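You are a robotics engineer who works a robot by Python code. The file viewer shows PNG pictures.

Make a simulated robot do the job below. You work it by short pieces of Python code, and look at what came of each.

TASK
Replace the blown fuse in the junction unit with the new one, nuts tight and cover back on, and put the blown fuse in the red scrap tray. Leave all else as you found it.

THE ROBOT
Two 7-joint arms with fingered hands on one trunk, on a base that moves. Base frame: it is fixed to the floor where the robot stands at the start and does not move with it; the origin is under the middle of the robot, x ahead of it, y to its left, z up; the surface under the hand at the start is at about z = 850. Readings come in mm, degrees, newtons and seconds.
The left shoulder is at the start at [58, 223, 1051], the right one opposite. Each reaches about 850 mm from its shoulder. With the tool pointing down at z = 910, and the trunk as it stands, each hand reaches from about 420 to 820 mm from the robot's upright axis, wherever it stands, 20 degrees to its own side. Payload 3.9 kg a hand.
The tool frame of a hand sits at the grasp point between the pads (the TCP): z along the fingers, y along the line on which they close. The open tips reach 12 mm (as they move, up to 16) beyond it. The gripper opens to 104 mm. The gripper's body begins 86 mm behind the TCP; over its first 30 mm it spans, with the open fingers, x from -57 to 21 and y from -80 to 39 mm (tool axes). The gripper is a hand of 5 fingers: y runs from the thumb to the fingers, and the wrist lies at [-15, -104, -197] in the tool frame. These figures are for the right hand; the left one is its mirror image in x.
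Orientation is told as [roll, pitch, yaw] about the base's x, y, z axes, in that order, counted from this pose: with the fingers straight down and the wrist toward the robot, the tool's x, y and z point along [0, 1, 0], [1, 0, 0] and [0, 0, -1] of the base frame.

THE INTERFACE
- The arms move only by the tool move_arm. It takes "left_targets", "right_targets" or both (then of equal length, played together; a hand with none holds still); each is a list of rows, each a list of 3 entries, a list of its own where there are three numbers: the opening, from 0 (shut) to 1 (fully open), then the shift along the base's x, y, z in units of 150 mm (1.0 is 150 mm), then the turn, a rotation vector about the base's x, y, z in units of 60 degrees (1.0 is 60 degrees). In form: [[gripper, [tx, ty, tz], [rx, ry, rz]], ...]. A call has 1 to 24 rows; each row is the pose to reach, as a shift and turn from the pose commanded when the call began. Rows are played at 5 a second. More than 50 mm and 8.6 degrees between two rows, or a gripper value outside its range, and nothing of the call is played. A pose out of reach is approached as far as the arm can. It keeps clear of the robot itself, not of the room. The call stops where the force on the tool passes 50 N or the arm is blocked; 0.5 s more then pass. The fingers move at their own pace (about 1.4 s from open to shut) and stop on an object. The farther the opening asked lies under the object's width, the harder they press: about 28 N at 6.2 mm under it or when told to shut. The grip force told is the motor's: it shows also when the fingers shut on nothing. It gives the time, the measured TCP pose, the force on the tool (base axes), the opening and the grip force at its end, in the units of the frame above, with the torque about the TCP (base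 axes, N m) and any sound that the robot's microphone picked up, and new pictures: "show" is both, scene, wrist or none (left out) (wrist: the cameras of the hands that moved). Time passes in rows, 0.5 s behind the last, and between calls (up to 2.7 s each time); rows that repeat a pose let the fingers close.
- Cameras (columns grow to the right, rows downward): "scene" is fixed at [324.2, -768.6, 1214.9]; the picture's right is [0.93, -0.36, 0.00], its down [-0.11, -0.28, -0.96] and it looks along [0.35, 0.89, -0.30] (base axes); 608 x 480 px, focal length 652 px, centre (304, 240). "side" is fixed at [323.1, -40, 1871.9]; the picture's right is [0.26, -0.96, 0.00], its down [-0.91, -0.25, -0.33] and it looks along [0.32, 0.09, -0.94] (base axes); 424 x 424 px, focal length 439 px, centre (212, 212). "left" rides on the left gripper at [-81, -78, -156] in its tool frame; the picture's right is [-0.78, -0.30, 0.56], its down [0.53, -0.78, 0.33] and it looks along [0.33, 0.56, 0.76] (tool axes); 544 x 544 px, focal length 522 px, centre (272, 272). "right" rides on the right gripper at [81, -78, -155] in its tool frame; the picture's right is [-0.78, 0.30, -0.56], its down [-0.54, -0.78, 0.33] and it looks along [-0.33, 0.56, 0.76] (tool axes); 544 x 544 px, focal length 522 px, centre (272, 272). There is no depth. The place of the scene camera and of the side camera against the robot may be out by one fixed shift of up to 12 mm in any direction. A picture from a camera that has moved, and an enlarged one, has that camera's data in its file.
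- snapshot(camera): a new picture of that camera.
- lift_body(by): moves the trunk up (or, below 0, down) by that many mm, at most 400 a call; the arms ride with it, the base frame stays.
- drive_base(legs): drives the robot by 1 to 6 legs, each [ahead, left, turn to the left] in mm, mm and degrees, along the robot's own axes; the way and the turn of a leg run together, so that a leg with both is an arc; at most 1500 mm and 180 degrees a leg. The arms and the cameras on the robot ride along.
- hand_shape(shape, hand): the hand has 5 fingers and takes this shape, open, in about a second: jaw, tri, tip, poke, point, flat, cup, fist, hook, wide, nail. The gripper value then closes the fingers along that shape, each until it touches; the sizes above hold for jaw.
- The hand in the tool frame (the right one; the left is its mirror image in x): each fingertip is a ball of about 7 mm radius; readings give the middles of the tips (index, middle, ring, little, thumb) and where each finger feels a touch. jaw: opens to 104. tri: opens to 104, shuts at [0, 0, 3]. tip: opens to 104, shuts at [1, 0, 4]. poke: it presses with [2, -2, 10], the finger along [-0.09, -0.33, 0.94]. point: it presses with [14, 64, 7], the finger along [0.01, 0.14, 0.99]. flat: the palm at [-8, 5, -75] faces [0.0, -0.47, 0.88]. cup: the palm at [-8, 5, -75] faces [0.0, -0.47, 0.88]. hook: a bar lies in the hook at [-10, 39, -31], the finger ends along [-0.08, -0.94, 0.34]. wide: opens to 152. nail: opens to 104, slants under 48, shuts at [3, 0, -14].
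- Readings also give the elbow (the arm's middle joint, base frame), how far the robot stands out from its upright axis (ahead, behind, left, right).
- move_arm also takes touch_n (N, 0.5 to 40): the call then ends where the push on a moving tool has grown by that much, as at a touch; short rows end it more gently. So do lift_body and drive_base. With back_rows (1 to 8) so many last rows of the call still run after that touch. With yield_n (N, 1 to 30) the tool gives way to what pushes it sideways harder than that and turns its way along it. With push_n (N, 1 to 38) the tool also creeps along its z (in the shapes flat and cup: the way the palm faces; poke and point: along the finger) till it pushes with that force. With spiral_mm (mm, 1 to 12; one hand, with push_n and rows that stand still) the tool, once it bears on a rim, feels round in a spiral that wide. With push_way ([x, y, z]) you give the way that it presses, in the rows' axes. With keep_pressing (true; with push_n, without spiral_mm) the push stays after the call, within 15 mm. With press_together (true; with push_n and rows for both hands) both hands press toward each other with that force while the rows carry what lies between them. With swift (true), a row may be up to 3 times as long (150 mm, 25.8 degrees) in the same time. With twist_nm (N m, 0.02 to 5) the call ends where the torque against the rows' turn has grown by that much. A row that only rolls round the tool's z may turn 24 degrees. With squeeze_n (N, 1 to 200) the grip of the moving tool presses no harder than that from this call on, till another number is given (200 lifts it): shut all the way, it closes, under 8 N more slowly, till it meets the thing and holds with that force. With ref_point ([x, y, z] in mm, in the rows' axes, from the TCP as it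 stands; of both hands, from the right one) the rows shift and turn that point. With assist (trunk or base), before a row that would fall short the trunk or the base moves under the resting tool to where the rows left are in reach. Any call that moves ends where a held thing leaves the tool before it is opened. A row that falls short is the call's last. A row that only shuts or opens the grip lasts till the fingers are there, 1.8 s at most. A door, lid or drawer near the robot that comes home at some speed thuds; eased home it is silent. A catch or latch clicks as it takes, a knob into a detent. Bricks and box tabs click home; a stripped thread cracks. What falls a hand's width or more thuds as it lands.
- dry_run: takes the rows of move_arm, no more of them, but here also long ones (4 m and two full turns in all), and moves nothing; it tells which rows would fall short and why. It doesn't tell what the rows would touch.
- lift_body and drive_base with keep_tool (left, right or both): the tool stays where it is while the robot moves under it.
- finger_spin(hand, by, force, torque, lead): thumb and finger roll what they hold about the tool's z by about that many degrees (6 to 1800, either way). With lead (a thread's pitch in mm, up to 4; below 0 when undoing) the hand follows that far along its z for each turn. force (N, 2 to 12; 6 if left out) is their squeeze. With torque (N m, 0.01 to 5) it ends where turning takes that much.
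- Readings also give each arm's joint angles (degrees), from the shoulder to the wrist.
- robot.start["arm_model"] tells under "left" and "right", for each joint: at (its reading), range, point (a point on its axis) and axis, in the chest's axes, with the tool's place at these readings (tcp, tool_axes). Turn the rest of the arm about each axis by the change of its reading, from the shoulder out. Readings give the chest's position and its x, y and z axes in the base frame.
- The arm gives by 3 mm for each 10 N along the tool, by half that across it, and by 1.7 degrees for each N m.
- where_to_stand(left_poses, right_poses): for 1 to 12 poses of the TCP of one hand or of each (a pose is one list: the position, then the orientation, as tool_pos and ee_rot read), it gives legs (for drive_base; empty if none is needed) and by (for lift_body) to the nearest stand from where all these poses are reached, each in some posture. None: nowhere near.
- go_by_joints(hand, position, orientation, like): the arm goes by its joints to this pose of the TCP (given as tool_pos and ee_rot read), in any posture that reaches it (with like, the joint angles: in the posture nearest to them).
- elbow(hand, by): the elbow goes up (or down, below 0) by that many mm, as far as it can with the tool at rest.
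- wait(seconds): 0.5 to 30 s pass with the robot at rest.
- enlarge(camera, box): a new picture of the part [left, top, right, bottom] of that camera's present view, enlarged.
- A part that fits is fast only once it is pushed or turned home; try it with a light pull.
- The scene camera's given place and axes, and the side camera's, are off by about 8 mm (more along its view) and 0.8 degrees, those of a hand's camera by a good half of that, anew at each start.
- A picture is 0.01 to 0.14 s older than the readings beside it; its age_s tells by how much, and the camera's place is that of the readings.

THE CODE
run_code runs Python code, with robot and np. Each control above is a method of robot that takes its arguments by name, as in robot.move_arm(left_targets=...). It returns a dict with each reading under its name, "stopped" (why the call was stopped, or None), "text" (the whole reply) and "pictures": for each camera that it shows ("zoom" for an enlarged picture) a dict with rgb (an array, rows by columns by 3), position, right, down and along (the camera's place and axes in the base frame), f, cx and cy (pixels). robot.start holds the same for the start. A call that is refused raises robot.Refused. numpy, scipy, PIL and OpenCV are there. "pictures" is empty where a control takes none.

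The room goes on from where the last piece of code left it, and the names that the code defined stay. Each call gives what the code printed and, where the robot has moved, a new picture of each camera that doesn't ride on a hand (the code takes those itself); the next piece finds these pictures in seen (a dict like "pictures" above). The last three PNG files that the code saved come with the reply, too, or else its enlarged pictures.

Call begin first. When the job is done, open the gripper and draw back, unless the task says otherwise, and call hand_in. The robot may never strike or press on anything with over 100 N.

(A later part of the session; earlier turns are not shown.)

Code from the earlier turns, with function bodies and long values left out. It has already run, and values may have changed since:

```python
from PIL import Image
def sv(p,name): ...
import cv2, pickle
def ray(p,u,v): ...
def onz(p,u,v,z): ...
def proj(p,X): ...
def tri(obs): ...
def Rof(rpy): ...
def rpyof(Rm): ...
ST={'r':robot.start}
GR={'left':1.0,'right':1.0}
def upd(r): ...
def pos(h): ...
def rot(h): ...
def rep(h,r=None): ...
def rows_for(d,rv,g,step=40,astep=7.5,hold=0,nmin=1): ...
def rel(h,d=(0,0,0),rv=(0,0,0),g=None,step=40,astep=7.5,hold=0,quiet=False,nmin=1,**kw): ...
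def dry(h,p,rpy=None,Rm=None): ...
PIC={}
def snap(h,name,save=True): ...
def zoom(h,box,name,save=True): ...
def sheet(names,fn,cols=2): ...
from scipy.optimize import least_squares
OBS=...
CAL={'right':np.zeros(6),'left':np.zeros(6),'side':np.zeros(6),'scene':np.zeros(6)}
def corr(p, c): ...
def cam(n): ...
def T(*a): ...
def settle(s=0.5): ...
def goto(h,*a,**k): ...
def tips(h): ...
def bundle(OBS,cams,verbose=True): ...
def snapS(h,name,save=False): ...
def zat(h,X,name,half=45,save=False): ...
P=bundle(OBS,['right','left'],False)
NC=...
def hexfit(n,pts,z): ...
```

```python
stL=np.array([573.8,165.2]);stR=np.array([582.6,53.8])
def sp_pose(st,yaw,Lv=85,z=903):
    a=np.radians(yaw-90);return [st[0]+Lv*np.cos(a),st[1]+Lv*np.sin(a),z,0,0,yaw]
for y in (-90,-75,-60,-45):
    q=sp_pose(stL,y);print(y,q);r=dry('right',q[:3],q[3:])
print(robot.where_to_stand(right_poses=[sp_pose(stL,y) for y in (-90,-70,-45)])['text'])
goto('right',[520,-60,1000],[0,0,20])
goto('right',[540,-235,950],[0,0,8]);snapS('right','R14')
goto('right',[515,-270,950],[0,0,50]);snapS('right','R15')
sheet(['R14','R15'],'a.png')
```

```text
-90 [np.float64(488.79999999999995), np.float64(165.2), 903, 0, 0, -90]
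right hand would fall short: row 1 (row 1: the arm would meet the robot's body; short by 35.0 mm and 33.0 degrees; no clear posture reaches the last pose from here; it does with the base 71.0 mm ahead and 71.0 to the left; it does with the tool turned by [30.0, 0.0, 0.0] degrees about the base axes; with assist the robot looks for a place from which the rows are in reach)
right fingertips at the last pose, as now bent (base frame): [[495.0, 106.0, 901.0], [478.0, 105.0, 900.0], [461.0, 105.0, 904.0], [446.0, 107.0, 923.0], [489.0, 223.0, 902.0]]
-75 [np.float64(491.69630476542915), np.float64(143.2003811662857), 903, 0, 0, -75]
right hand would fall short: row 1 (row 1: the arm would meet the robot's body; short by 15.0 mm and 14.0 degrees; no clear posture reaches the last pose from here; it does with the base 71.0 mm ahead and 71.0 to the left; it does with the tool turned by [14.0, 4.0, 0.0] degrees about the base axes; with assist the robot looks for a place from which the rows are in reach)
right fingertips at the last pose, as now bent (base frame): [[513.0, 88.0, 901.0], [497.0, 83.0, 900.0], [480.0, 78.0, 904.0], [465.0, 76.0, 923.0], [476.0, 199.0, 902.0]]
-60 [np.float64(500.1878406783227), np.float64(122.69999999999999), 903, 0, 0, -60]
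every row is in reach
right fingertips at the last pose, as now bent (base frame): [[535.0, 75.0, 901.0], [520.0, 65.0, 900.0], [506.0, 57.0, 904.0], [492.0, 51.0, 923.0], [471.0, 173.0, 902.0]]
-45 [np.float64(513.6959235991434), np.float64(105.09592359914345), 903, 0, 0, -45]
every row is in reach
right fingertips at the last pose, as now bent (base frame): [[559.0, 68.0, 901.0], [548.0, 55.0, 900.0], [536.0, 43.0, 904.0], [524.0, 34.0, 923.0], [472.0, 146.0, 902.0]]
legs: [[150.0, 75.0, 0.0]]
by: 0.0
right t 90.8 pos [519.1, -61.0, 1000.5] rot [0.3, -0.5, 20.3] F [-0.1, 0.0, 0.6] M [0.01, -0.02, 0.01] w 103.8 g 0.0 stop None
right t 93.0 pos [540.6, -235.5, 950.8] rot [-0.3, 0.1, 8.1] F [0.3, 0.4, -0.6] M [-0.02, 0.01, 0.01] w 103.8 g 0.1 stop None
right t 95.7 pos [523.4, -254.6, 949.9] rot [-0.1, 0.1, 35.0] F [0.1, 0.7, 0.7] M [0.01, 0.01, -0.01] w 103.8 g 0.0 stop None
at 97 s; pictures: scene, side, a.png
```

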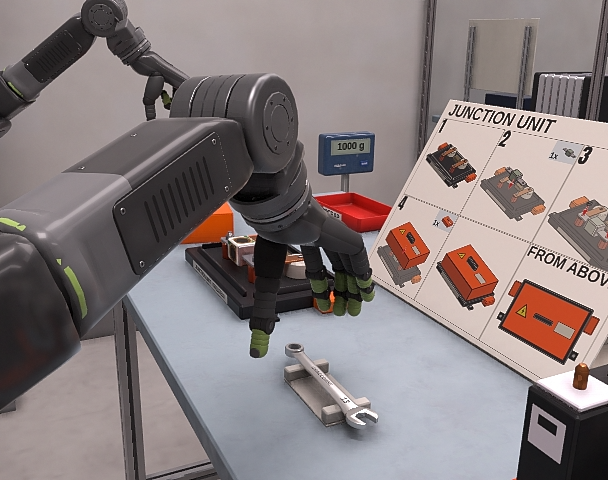

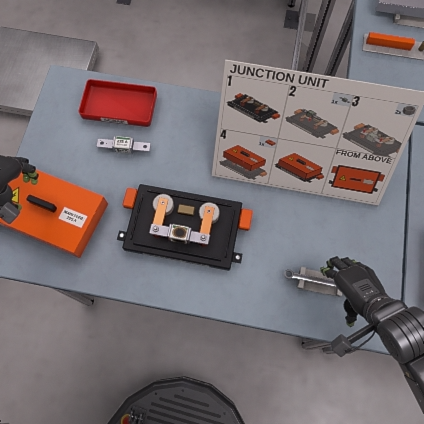

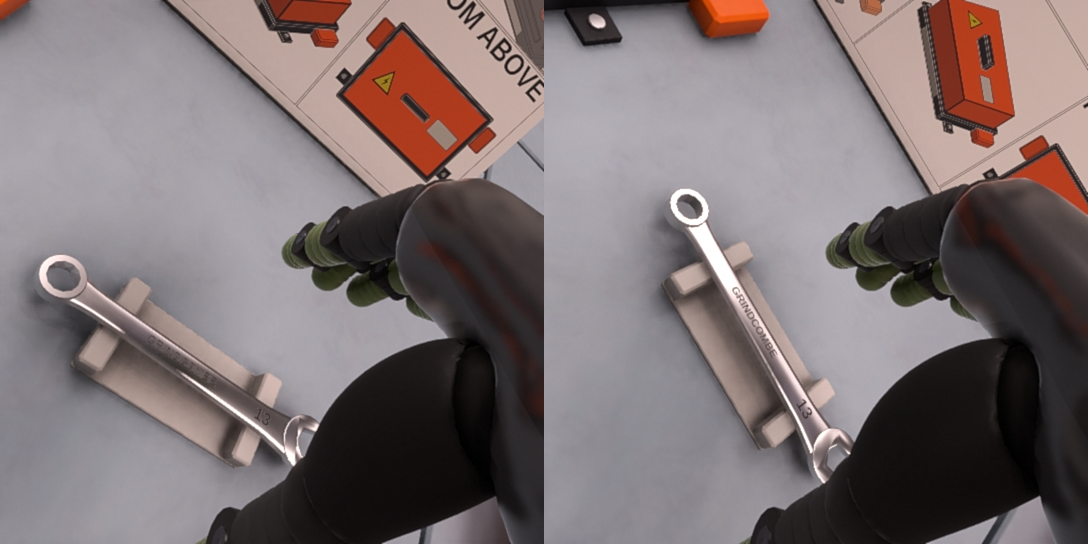

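```python
print(ST['r']['right_joint angles'])
OBS['R14']=dict(ring=(63,277),n13=(262,416));OBS['R15']=dict(ring=(145,207),n13=(261,409),sR=(53,21));OBS['R9']['n13']=(213,399)
P=bundle(OBS,['right','left'],False)
for k in ['ring','n13','stL','stR']:print(k,P[k])
zat('right',P['ring'],'Z5')
goto('right',[560,-215,920],[0,0,8]);settle(.8);zat('right',P['ring'],'Z6');snapS('right','R16')
zoom('scene',[275,335,385,435],'Z7')
sheet(['Z5','Z6','R16'],'a.png',3)
```

```text
[102.1, 64.2, -75.7, 105.8, -89.2, 69.0, -172.2]
right [-1.66, -0.43, 7.1, 0.96, 0.09, 0.01] sd [1.01, 0.96, 0.87, 0.18, 0.16, 0.13]
left [0.66, 2.7, 10.2, -0.44, 0.13, 0.29] sd [1.07, 1.13, 0.97, 0.19, 0.19, 0.16]
ring [ 559.9 -155.2  868.4]
n13 [ 567.7 -275.6  866.3]
stL [572.7 165.2 911.8]
stR [582.2  53.9 909.6]
right t 98.3 pos [560.7, -214.7, 919.2] rot [0.1, -0.1, 8.1] F [0.5, 0.9, -0.7] M [-0.02, 0.03, -0.04] w 103.8 g 0.0 stop None
at 100 s; pictures: scene, side, Z7.png, a.png
```

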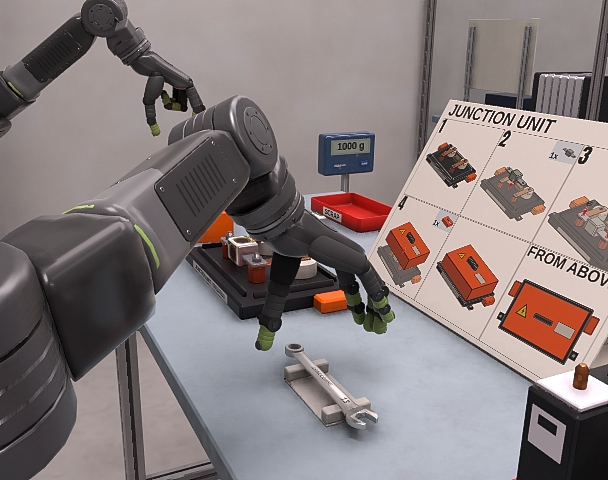

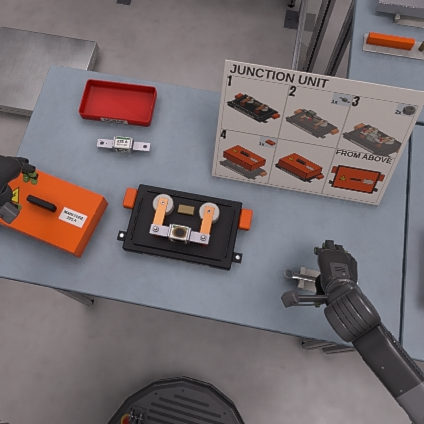

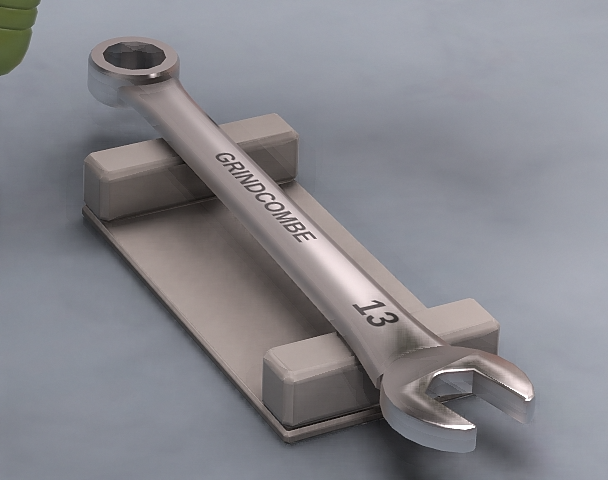

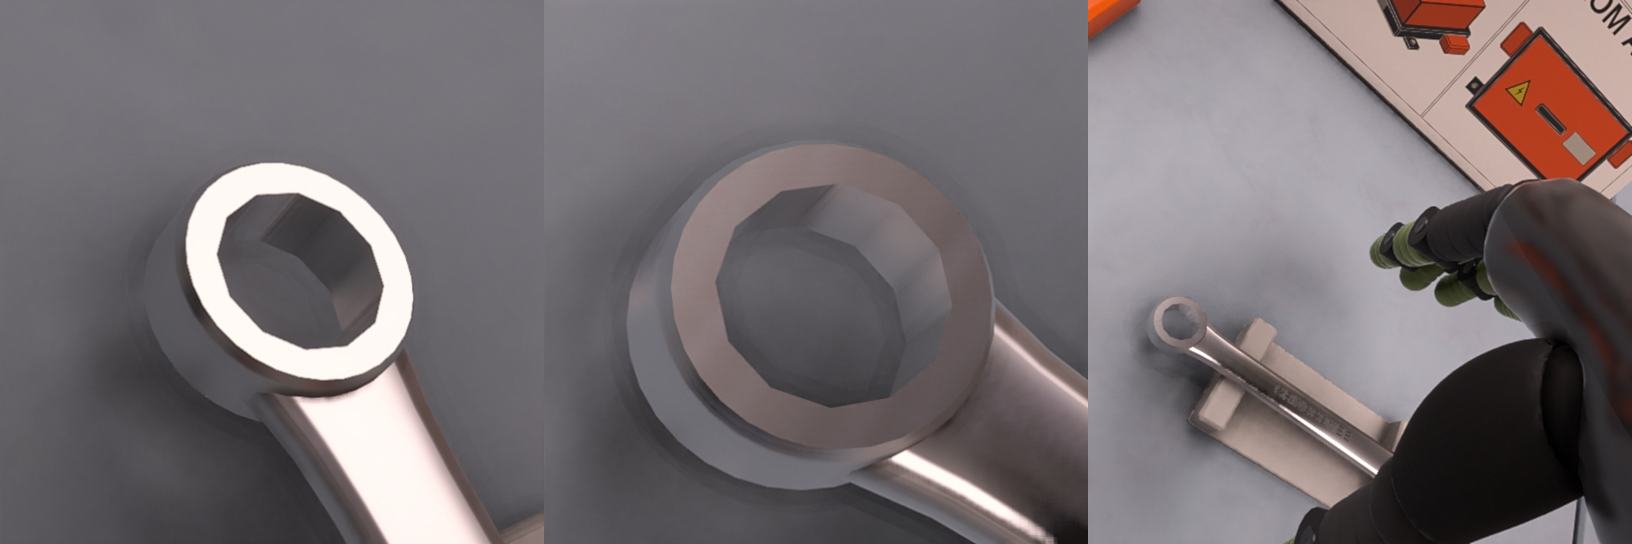

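```python
def polyfit(p,pts,z,N):
    X=np.array([onz(p,u,v,z)[:2] for u,v in pts])
    A=np.c_[2*X,np.ones(len(X))];s=np.linalg.lstsq(A,(X**2).sum(1),rcond=None)[0];c0=s[:2]
    a=np.arctan2(*(X-c0).T[::-1]);a0=np.angle(np.exp(N*1j*a).mean())/N
    k=np.round((a-a0)/(2*np.pi/N))
    def f(x): 
        t=x[2]+k*2*np.pi/N; return (x[:2]+x[3]*np.c_[np.cos(t),np.sin(t)]-X).ravel()
    s=least_squares(f,[*c0,a0,7.3])
    print('centre',s.x[:2],'corner angle',np.round(np.degrees(s.x[2])%(360/N),1),'R',s.x[3].round(2),'res',np.abs(s.fun).max().round(2))
    return s.x
z5=[(299,194),(341,210),(371,245),(383,286),(375,323),(347,346),(306,349),(262,331),(230,297),(218,254),(228,217),(257,195)]
z6=[(292,183),(348,193),(391,233),(407,290),(392,353),(348,397),(288,407),(228,388),(184,345),(172,286),(191,227),(234,191)]
for z in (868,870,872):
    polyfit(cam('Z5'),z5,z,12);polyfit(cam('Z6'),z6,z,12)
_rel=rel
def rel(h,*a,**k):
    r=_rel(h,*a,**k)
    for ln in r['text'].split('\n'):
        if any(w in ln for w in('short','sound','heard','click','thud','crack')): print('  !!',ln)
    return r
r=upd(robot.hand_shape(shape='tri',hand='right'));GR['right']=1.0
rel('right',g=0.33,hold=1)
SPY=3.8
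SPR=np.array([560,-155.3]);SPG=SPR+88*np.array([np.sin(np.radians(SPY)),-np.cos(np.radians(SPY))]);print(SPG)
goto('right',[*SPG,885],[0,0,SPY],hold=1)
snapS('right','R17',True);print(tips('right'))
```

```text
centre [ 562.6 -155.2] corner angle 3.7 R 7.54 res 0.15
centre [ 560.  -156.7] corner angle 7.0 R 7.63 res 0.4
centre [ 561.4 -155.8] corner angle 3.7 R 7.47 res 0.15
centre [ 559.1 -156.6] corner angle 7.0 R 7.55 res 0.39
centre [ 560.1 -156.5] corner angle 3.7 R 7.4 res 0.15
centre [ 558.3 -156.5] corner angle 7.0 R 7.48 res 0.39
right t 102.7 pos [560.7, -214.8, 919.5] rot [0.1, -0.1, 8.2] F [0.6, -0.3, 0.2] M [-0.01, 0.04, -0.01] w 34.6 g 0.2 stop None
[ 565.8 -243.1]
right t 104.0 pos [565.7, -244.5, 886.0] rot [0.0, 0.1, 3.9] F [0.5, -0.3, -0.2] M [0.0, 0.01, -0.02] w 35.1 g 0.1 stop None
[[ 588.6 -233.7  882.1]
 [ 589.9 -251.8  881.6]
 [ 560.5 -270.2  941. ]
 [ 559.6 -280.3  947.4]
 [ 540.3 -246.3  882.9]]
at 105 s; pictures: scene, side, R17.png
```

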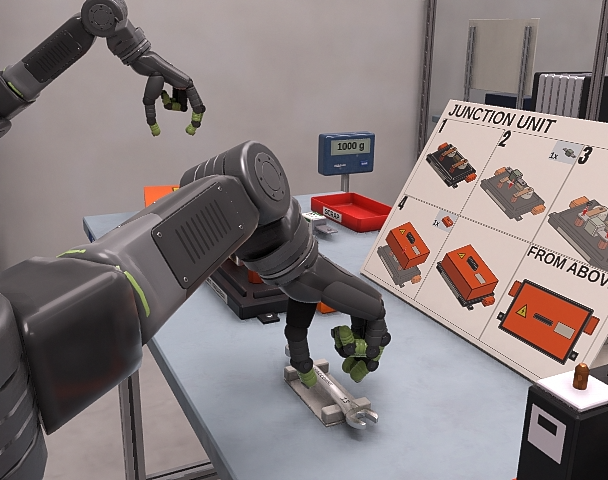

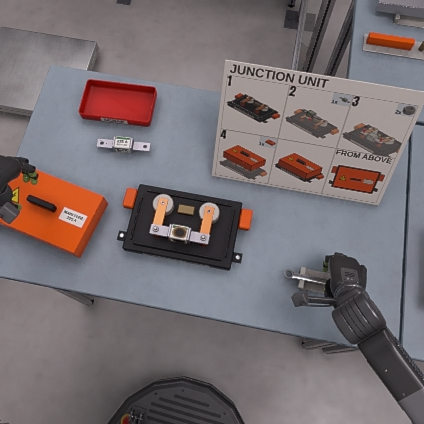

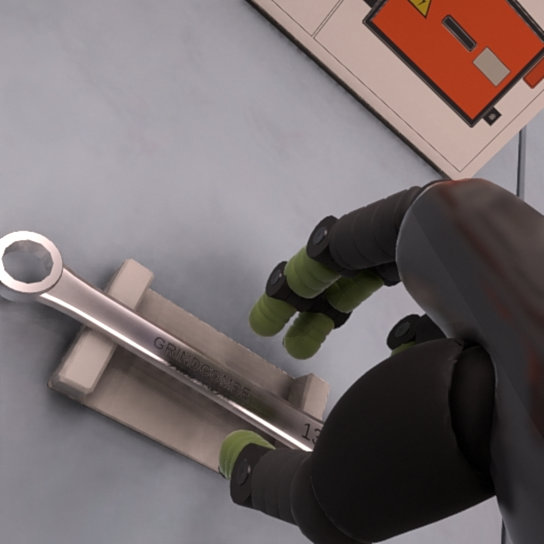

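```python
SPG=SPR+85*np.array([np.sin(np.radians(SPY)),-np.cos(np.radians(SPY))])
rel('right',g=0.0,hold=1,squeeze_n=3)
goto('right',[SPG[0]-6,SPG[1],884],[0,0,SPY],hold=1)
snapS('right','R18',True);print(ST['r']['right_fingertips'])
for i in range(12):
    r=rel('right',[0,0,-1],quiet=True,hold=1)
    print(pos('right'),r.get('right_mean force'),r['right_wrist_force'],r.get('right_touch'))
    t=r.get('right_touch')
    if t and any(x is not None and x!='-' and x[2]>8 for x in t): break
```

```text
right t 107.0 pos [565.5, -244.5, 885.7] rot [0.0, 0.1, 3.9] F [-0.3, -1.0, -0.4] M [-0.02, 0.02, 0.0] w 0.2 g 2.6 stop None
right t 108.1 pos [559.5, -240.0, 883.9] rot [0.0, 0.0, 3.9] F [0.0, 0.2, -0.2] M [0.0, -0.04, -0.01] w 0.2 g 3.1 stop None
[[8.5, 2.6, 3.5], [-8.0, 3.5, 3.9], [-24.9, -6.4, -60.9], [-35.4, -7.0, -66.1], [-0.2, -6.8, 3.1]]
[ 560.3 -241.   882.1] None [-0.2, -0.6, 0.2] None
[ 557.7 -239.5  882.5] None [0.2, -0.1, 0.4] None
[ 558.2 -239.6  882.3] None [-0.6, 0.5, 2.8] None
[ 558.2 -239.6  882.2] None [-0.1, 1.2, 3.8] [[4.9, 2.4, 9.4], None, None, None, None]
at 111 s; pictures: scene, side, R18.png
```

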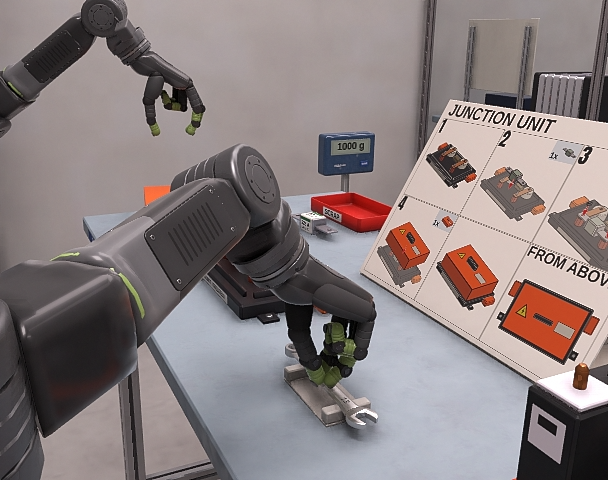

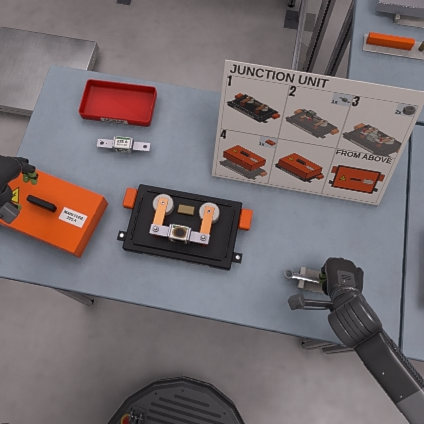

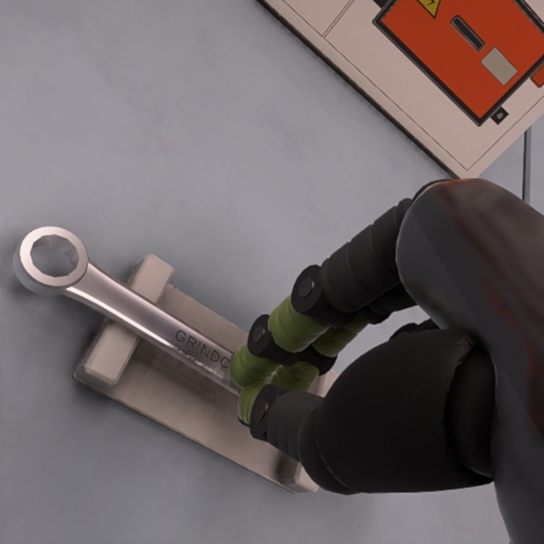

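```python
rel('right',[0,0,60])
goto('right',[640,-150,945],[0,0,4])
def ftzoom(h,i,name):
    X=tips(h)[i];z=zat(h,X,name,half=45);z['tipw']=X;return z
names=[]
for g,idx in ((0.95,[0,4]),(0.6,[0,1,4]),(0.25,[0,1,4])):
    rel('right',g=g,hold=1,quiet=True,squeeze_n=200);settle(.8)
    for i in idx:
        n=f'FR{int(g*100)}_{i}';ftzoom('right',i,n);names.append(n)
def overlay(names,fn,cols=4,scale=.6):
    ims=[]
    for n in names:
        p=PIC[n];im=p['rgb'].copy()
        for c,col in ((np.zeros(6),(255,0,0)),(CAL[p['h']],(0,255,255))):
            q=corr(p,c);uv=proj(q,p['tipw']);rr=7*q['f']/np.linalg.norm(p['tipw']-q['position'])
            cv2.circle(im,tuple(int(x) for x in uv),int(rr),col,2)
        ims.append(cv2.resize(im,None,fx=scale,fy=scale,interpolation=cv2.INTER_AREA))
    while len(ims)%cols: ims.append(np.zeros_like(ims[0]))
    Image.fromarray(np.vstack([np.hstack(ims[i:i+cols]) for i in range(0,len(ims),cols)])).save(fn)
overlay(names,'a.png')
```

```text
right t 111.7 pos [558.6, -239.8, 940.5] rot [0.0, 0.0, 3.8] F [0.3, -0.1, 0.7] M [0.01, 0.0, 0.01] w 0.2 g 2.9 stop None
right t 113.7 pos [638.6, -151.1, 944.5] rot [0.0, 0.0, 3.8] F [-0.4, 0.7, -0.1] M [-0.01, -0.01, 0.01] w 0.2 g 3.3 stop None
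at 121 s; pictures: scene, side, a.png
```

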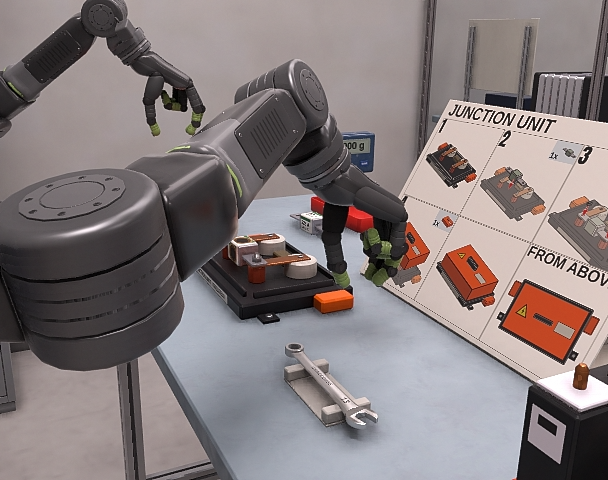

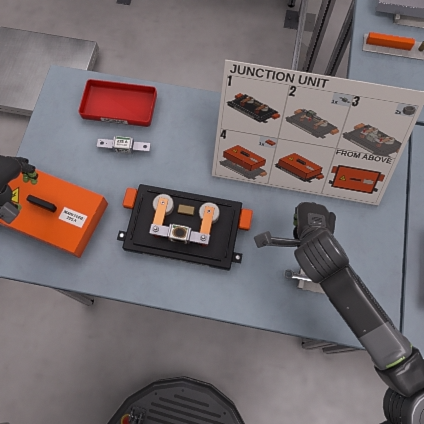

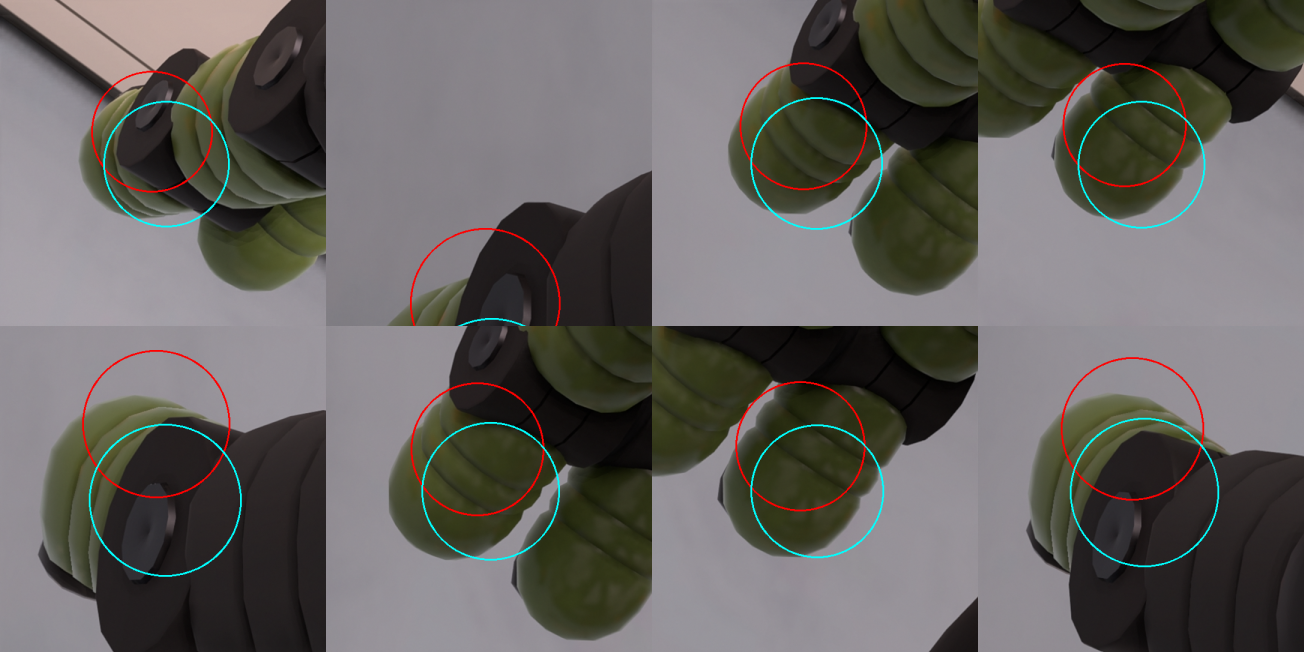

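```python
rel('right',g=1.0,hold=1,quiet=True)
goto('right',[560,-20,1000],[0,0,10])
F={'stR':np.array([582.6,53.8,911]),'bR':np.array([646.8,58.5,903]),'stL':np.array([573.8,165.2,911]),'bL':np.array([637.9,169.3,903])}
def viewpose(X,rpy,tl=(45,10,60)):
    Rm=Rof(rpy);return X-Rm@np.array(tl,float)
CN=[]
def grab(tag,keys):
    settle(.8)
    p=snap('right',tag,False);q=corr(p,CAL['right'])
    for k in keys:
        uv=proj(q,F[k])
        if 30<uv[0]<514 and 30<uv[1]<514:
            z=zat('right',F[k],tag+k,half=40);z['k']=k;z['tag']=tag;CN.append(tag+k)
mid=(F['stR']+F['bR'])/2
for i,rpy in enumerate([(0,0,-30),(0,0,10),(0,0,50),(0,0,75),(20,0,20),(-20,0,20),(0,20,20),(0,-20,20),(15,-15,55),(-15,15,-10)]):
    p=viewpose(mid,rpy,(60,10,85))
    goto('right',p,rpy,quiet=True);rep('right');print('   min tip z',tips('right')[:,2].min().round())
    grab(f'K{i}',['stR','bR'])
def contact(names,fn,cols=5,size=272):
    ims=[]
    for n in names:
        im=cv2.resize(PIC[n]['rgb'],(size,size),interpolation=cv2.INTER_AREA).copy();cv2.putText(im,n,(3,14),0,.5,(255,255,0),1);ims.append(im)
    while len(ims)%cols: ims.append(np.zeros_like(ims[0]))
    Image.fromarray(np.vstack([np.hstack(ims[i:i+cols]) for i in range(0,len(ims),cols)])).save(fn)
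contact(CN,'a.png')
```

```text
right t 128.2 pos [561.8, -20.6, 997.6] rot [-0.2, -0.1, 9.9] F [-0.2, 0.1, -0.2] M [0.01, 0.01, 0.0] w 96.6 g 0.0 stop None
right t 130.8 pos [576.3, 12.0, 992.0] rot [0.3, 0.2, -29.9] F [-0.1, -0.3, 0.2] M [-0.03, -0.03, -0.02] w 96.6 g 0.1 stop None
   min tip z 988.0
right t 134.8 pos [614.4, -5.1, 993.0] rot [0.1, 0.0, 10.0] F [0.4, -0.6, 0.3] M [-0.01, -0.01, 0.03] w 96.6 g 0.0 stop None
   min tip z 989.0
  !! right hand out of reach, approached as far as the arm can: row 6 (row 6: joint 7 at its end (1 is at the shoulder); short by 8.0 mm and 8.0 degrees)
right t 138.6 pos [647.5, 8.5, 991.8] rot [0.0, 0.3, 42.2] F [0.2, 0.0, -0.5] M [0.01, -0.02, -0.03] w 96.6 g 0.0 stop None
   min tip z 987.0
  !! right hand out of reach, approached as far as the arm can: row 1 (row 1: joint 7 at its end (1 is at the shoulder); short by 7.0 mm and 7.0 degrees)
right t 140.8 pos [647.6, 8.5, 991.9] rot [0.0, 0.2, 42.2] F [0.5, 0.9, 0.6] M [0.02, 0.03, 0.03] w 96.6 g 0.2 stop None
   min tip z 988.0
right t 144.1 pos [632.8, -28.5, 965.3] rot [19.9, 0.0, 19.9] F [-0.7, 0.4, 0.3] M [-0.02, 0.02, -0.02] w 96.6 g 0.1 stop None
   min tip z 958.0
right t 147.9 pos [614.3, 25.7, 1008.9] rot [-20.2, -0.4, 20.0] F [0.3, -0.7, 0.5] M [-0.02, -0.02, 0.0] w 96.6 g 0.1 stop None
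   min tip z 1004.0
right t 151.7 pos [653.2, 7.9, 991.3] rot [0.0, 19.9, 20.2] F [0.2, -0.1, 0.1] M [0.05, -0.02, -0.02] w 96.6 g 0.0 stop None
   min tip z 967.0
right t 156.2 pos [598.7, -15.6, 983.0] rot [0.4, -19.9, 19.9] F [-0.7, -0.3, 0.2] M [-0.04, 0.0, 0.03] w 96.6 g 0.0 stop None
   min tip z 962.0
  !! right hand out of reach, approached as far as the arm can: row 5 (row 5: joint 7 at its end (1 is at the shoulder); short by 12.0 mm and 8.0 degrees)
right t 159.7 pos [641.4, -11.4, 973.1] rot [9.7, -15.5, 42.6] F [0.1, -0.4, -0.8] M [-0.01, 0.0, -0.02] w 96.6 g 0.1 stop None
   min tip z 957.0
right t 164.6 pos [625.1, 17.2, 1004.4] rot [-15.1, 14.5, -10.0] F [-0.7, 0.5, -0.7] M [-0.01, 0.05, 0.05] w 96.6 g 0.0 stop None
   min tip z 986.0
at 166 s; pictures: scene, side, a.png
```

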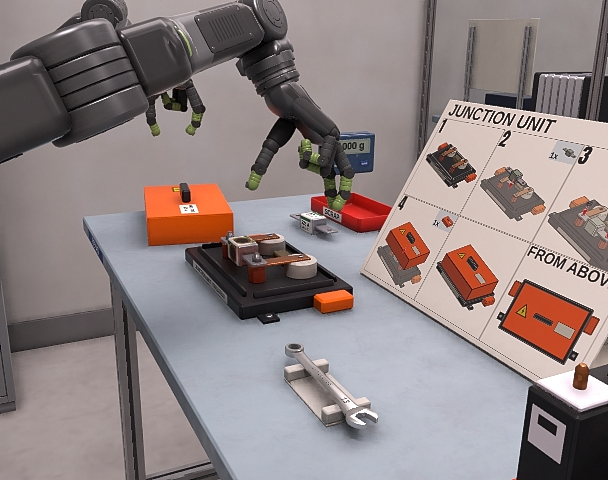

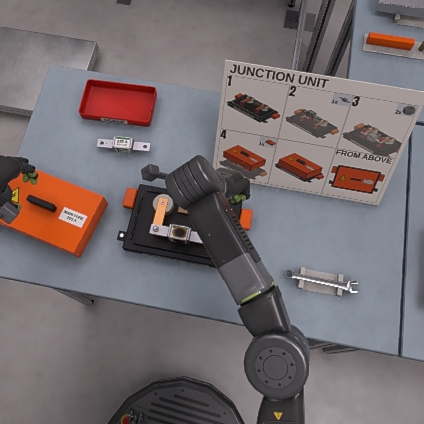

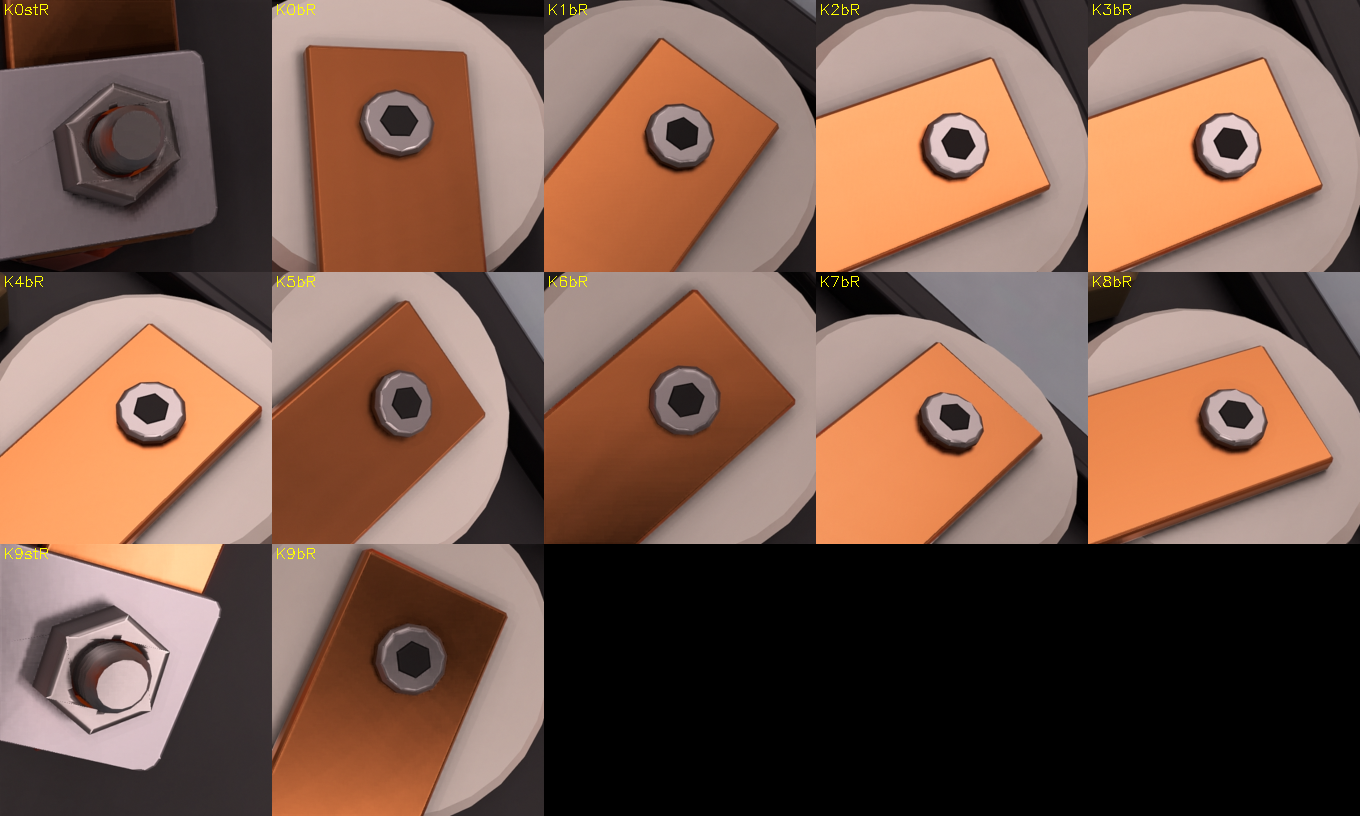

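```python
views=[((0,0,-30),'bR',(0,10,50)),((0,0,20),'bR',(0,10,45)),((0,0,35),'bR',(0,0,70)),((0,0,0),'bL',(0,10,45)),((0,0,-45),'bL',(10,0,45)),((0,0,45),'bL',(20,-10,50)),((0,0,20),'bL',(85,0,40)),((0,0,-20),'bL',(85,0,40)),((-15,0,10),'bL',(40,0,70)),((15,10,30),'bL',(40,0,75))]
for i,(rpy,k,tl) in enumerate(views):
    p=viewpose(F[k],rpy,tl)
    goto('right',p,rpy,quiet=True);print(i,pos('right'),ST['r']['right_ee_rot'],'min tip z',tips('right')[:,2].min().round())
    grab(f'M{i}',['stR','bR','bL','stL'])
contact([n for n in CN if n[0]=='M'],'a.png',6,240)
```

```text
0 [636.5  62.2 953. ] [0.3, 0.2, -29.6] min tip z 949.0
1 [639.1  55.8 948.8] [0.2, -0.2, 19.8] min tip z 945.0
2 [646.4  58.5 972.5] [-0.4, 0.3, 35.1] min tip z 968.0
3 [628.8 168.3 948.7] [-0.3, -0.2, 0.2] min tip z 945.0
  !! right hand out of reach, approached as far as the arm can: row 2 (row 2: the arm would meet the robot's body; short by 0.0 mm and 5.0 degrees)
4 [630.4 166.6 948. ] [-0.2, -0.1, -7.5] min tip z 944.0
  !! right hand out of reach, approached as far as the arm can: row 7 (row 7: joint 7 at its end (1 is at the shoulder); short by 3.0 mm and 5.0 degrees)
5 [655.6 162.3 952.5] [0.2, 0.1, 40.1] min tip z 948.0
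6 [665.7  89.2 942.7] [0.3, -0.1, 19.9] min tip z 939.0
7 [610.3  90.5 943.5] [0.0, -0.4, -20.2] min tip z 940.0
  !! right hand out of reach, approached as far as the arm can: row 5 (row 5: the arm would meet the robot's body; short by 12.0 mm and 5.0 degrees)
8 [636.5 138.5 973.6] [-12.6, -0.6, 5.1] min tip z 970.0
  !! right hand out of reach, approached as far as the arm can: row 4 (row 4: joint 2 at its end (1 is at the shoulder); short by 6.0 mm and 5.0 degrees)
9 [663.2 131.1 968.1] [5.1, 8.0, 21.1] min tip z 955.0
at 206 s; pictures: scene, side, a.png
```

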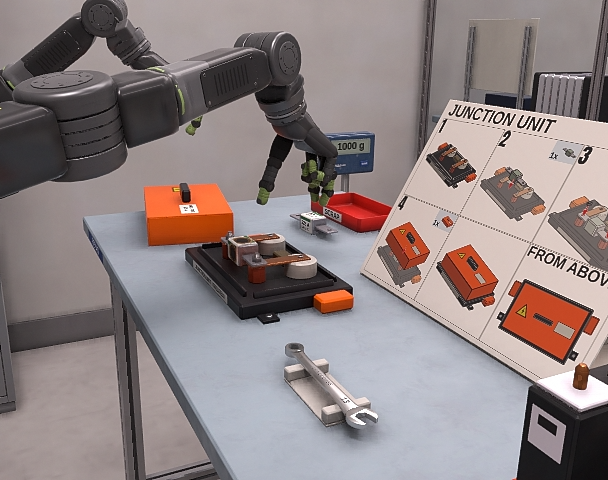

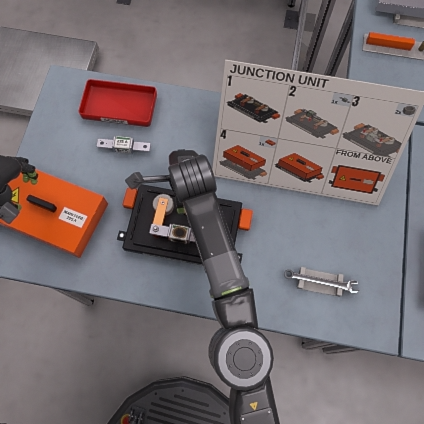

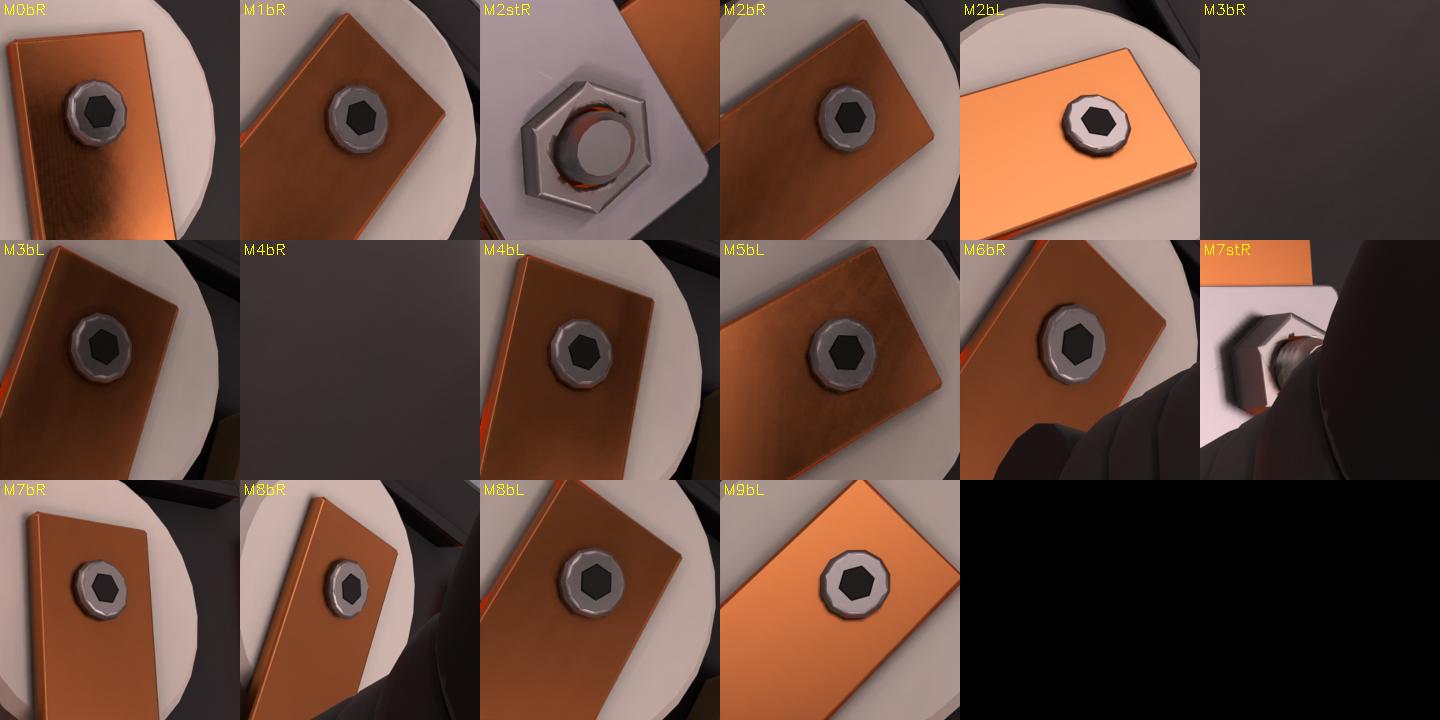

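```python
def hexc(n):
    im=PIC[n]['rgb'].astype(np.float32);g=cv2.GaussianBlur(im[...,2],(0,0),1.5)
    sub=cv2.blur(im.sum(2),(35,35));m=np.full(sub.shape,1e9);m[215:300,205:320]=sub[215:300,205:320]
    y,x=np.unravel_index(m.argmin(),m.shape)
    v=np.median(g[y-8:y+8,x-8:x+8])
    lab=cv2.connectedComponents((g<v+14).astype(np.uint8))[1];mk=lab==lab[y,x]
    ys,xs=np.nonzero(mk);return xs.mean()+.5,ys.mean()+.5,mk.sum()
O2={}
for n in CN:
    k=PIC[n]['k']
    if k[0]=='b' and n not in('M3bR','M4bR'):
        u,v,a=hexc(n);print(n,round(u,1),round(v,1),a)
        if 1500<a<9000: O2[n]={k:(u,v)}
O2['K0stR']=dict(stR=(271,267));O2['K9stR']=dict(stR=(245,281));O2['M2stR']=dict(stR=(285,326))
for n in ('Z1','Z2','Z3','Z4'):O2[n]=OBS[n]
def calib(O,h,c0):
    keys=sorted({k for o in O.values() for k in o})
    X0=np.array([tri([(corr(PIC[n],c0),*o[k]) for n,o in O.items() if k in o])[0] for k in keys])
    def res(x,show=False):
        X=x[6:].reshape(-1,3);out=[]
        for n,o in O.items():
            q=corr(PIC[n],x[:6])
            for k,uv in o.items():
                Xk=X[keys.index(k)];e=(proj(q,Xk)-uv)/q['f']*((Xk-q['position'])@q['along'])
                if show:print(n,k,np.round(e,2).tolist())
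                out.append(e/0.4)
        out.append(x[:6]/np.array([4,4,6,.5,.5,.5]))
        return np.concatenate(out)
    s=least_squares(res,np.r_[c0,X0.ravel()],loss='soft_l1',f_scale=1.5);res(s.x,True)
    sd=np.sqrt(np.diag(np.linalg.inv(s.jac.T@s.jac)))
    print(np.round(s.x[:6],2).tolist(),np.round(sd[:6],2).tolist())
    for i,k in enumerate(keys):print(k,s.x[6+3*i:9+3*i],sd[6+3*i:9+3*i])
    return s.x[:6],{k:s.x[6+3*i:9+3*i] for i,k in enumerate(keys)}
c,PP=calib(O2,'right',CAL['right'])
```

```text
K0bR 254.1 241.6 3283
K1bR 276.4 267.5 2840
K2bR 284.9 287.2 2725
K3bR 285.1 287.2 2725
K4bR 302.3 273.7 2752
K5bR 269.5 262.1 2636
K6bR 284.4 256.1 3354
K7bR 277.6 290.4 2154
K8bR 296.0 285.1 2458
K9bR 283.2 231.1 3545
M0bR 225.4 253.9 3839
M1bR 274.9 267.5 3794
M2bR 295.7 266.4 3557
M2bL 314.1 275.3 3317
M3bL 236.0 242.4 4021
M4bL 236.6 254.6 3982
M5bL 287.2 255.4 4699
M6bR 266.6 236.6 4780
M7bR 238.3 245.2 2728
M8bR 252.6 247.4 2105
M8bL 263.3 231.3 4192
M9bL 309.8 234.0 4224
K0bR bR [0.11, 0.65]
K1bR bR [0.46, -0.23]
K2bR bR [0.68, -0.29]
K3bR bR [0.7, -0.31]
K4bR bR [-0.19, -0.0]
K5bR bR [0.16, -0.05]
K6bR bR [0.79, -0.16]
K7bR bR [0.02, -0.36]
K8bR bR [-0.32, 0.65]
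K9bR bR [-0.81, 0.67]
M0bR bR [0.96, -0.69]
M1bR bR [-0.26, -0.2]
M2bR bR [-0.83, 0.16]
M2bL bL [-0.87, 0.57]
M3bL bL [0.41, -0.45]
M4bL bL [0.26, -1.45]
M5bL bL [0.27, 0.0]
M6bR bR [-0.18, 0.5]
M7bR bR [-0.04, 0.63]
M8bR bR [-0.21, -0.51]
M8bL bL [-0.26, -0.01]
M9bL bL [-0.92, 0.24]
K0stR stR [-0.03, 0.1]
K9stR stR [-0.61, 0.07]
M2stR stR [-0.06, -0.31]
Z1 stL [-0.49, 0.11]
Z2 stL [0.48, 0.15]
Z3 stR [1.15, -0.21]
Z4 stR [-0.07, 0.36]
[-1.13, -3.99, 7.22, 0.33, 0.13, -0.24] [1.21, 1.38, 0.74, 0.32, 0.27, 0.16]
bL [642.1 170.2 899.2] [0.5 0.4 1. ]
bR [650.1  58.5 900.1] [0.3 0.3 0.6]
stL [572.  165.7 915.4] [1.3 0.5 2.1]
stR [583.1  54.  913.5] [0.3 0.3 0.9]
at 206 s; pictures: none, as the robot has not moved
```

```python
old=CAL['right'].copy();CAL['right']=c
overlay(names,'a.png')
T(('R14',63,277),('R15',145,207),('R9',72,296),('R17',28,262),('R18',53,257))
T(('R14',262,416),('R15',261,409),('R9',213,399),('R17',314,433))
for z in (872,875):
    polyfit(cam('Z5'),z5,z,12);polyfit(cam('Z6'),z6,z,12)
for k in ['t1','t2','l1','l2','l4']:
    print(k,end=' ');T(*[(n,*o[k]) for n,o in OBS.items() if k in o and n[0]=='R'])
```

```text
[ 559.8 -155.4  870.4] [[1.5, -1.7], [-3.1, -0.2], [1.8, -0.5], [-2.5, 0.9], [1.5, 0.5]]
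[ 566.9 -275.   870.1] [[2.7, -1.2], [-2.2, 0.3], [0.2, -1.2], [-1.2, 2.1]]
centre [ 561.  -156.4] corner angle 3.7 R 7.38 res 0.13
centre [ 559.6 -156.4] corner angle 6.9 R 7.5 res 0.37
centre [ 559.1 -157.4] corner angle 3.7 R 7.28 res 0.13
centre [ 558.4 -156.2] corner angle 6.9 R 7.38 res 0.37
t1 [582.8 208.9 924.7] [[-1.5, 0.5], [-1.5, -1.5], [0.9, -0.7], [-2.9, -1.2], [2.4, 1.6], [0.9, 1.3]]
t2 [623.2 190.4 924.6] [[-1.5, 0.2], [-2.2, -1.2], [2.4, 0.1], [-2.7, -1.1], [1.7, 1.7], [0.7, 1.0]]
l1 [595.6  62.5 928.1] [[-1.3, -0.1], [-0.7, -0.5], [0.7, 0.8], [1.4, -0.7], [-0.8, -0.5], [1.2, 1.4]]
l2 [625.5  64.5 927.4] [[-0.5, -0.2], [-0.9, -0.3], [0.8, 1.6], [0.6, -0.9], [-0.8, -1.0], [1.6, 1.1]]
l4 [599.6   3.9 929.4] [[-0.6, -0.4], [-1.1, -0.2], [1.0, 0.9], [-0.0, -0.5], [1.2, 0.0]]
at 206 s; pictures: a.png
```

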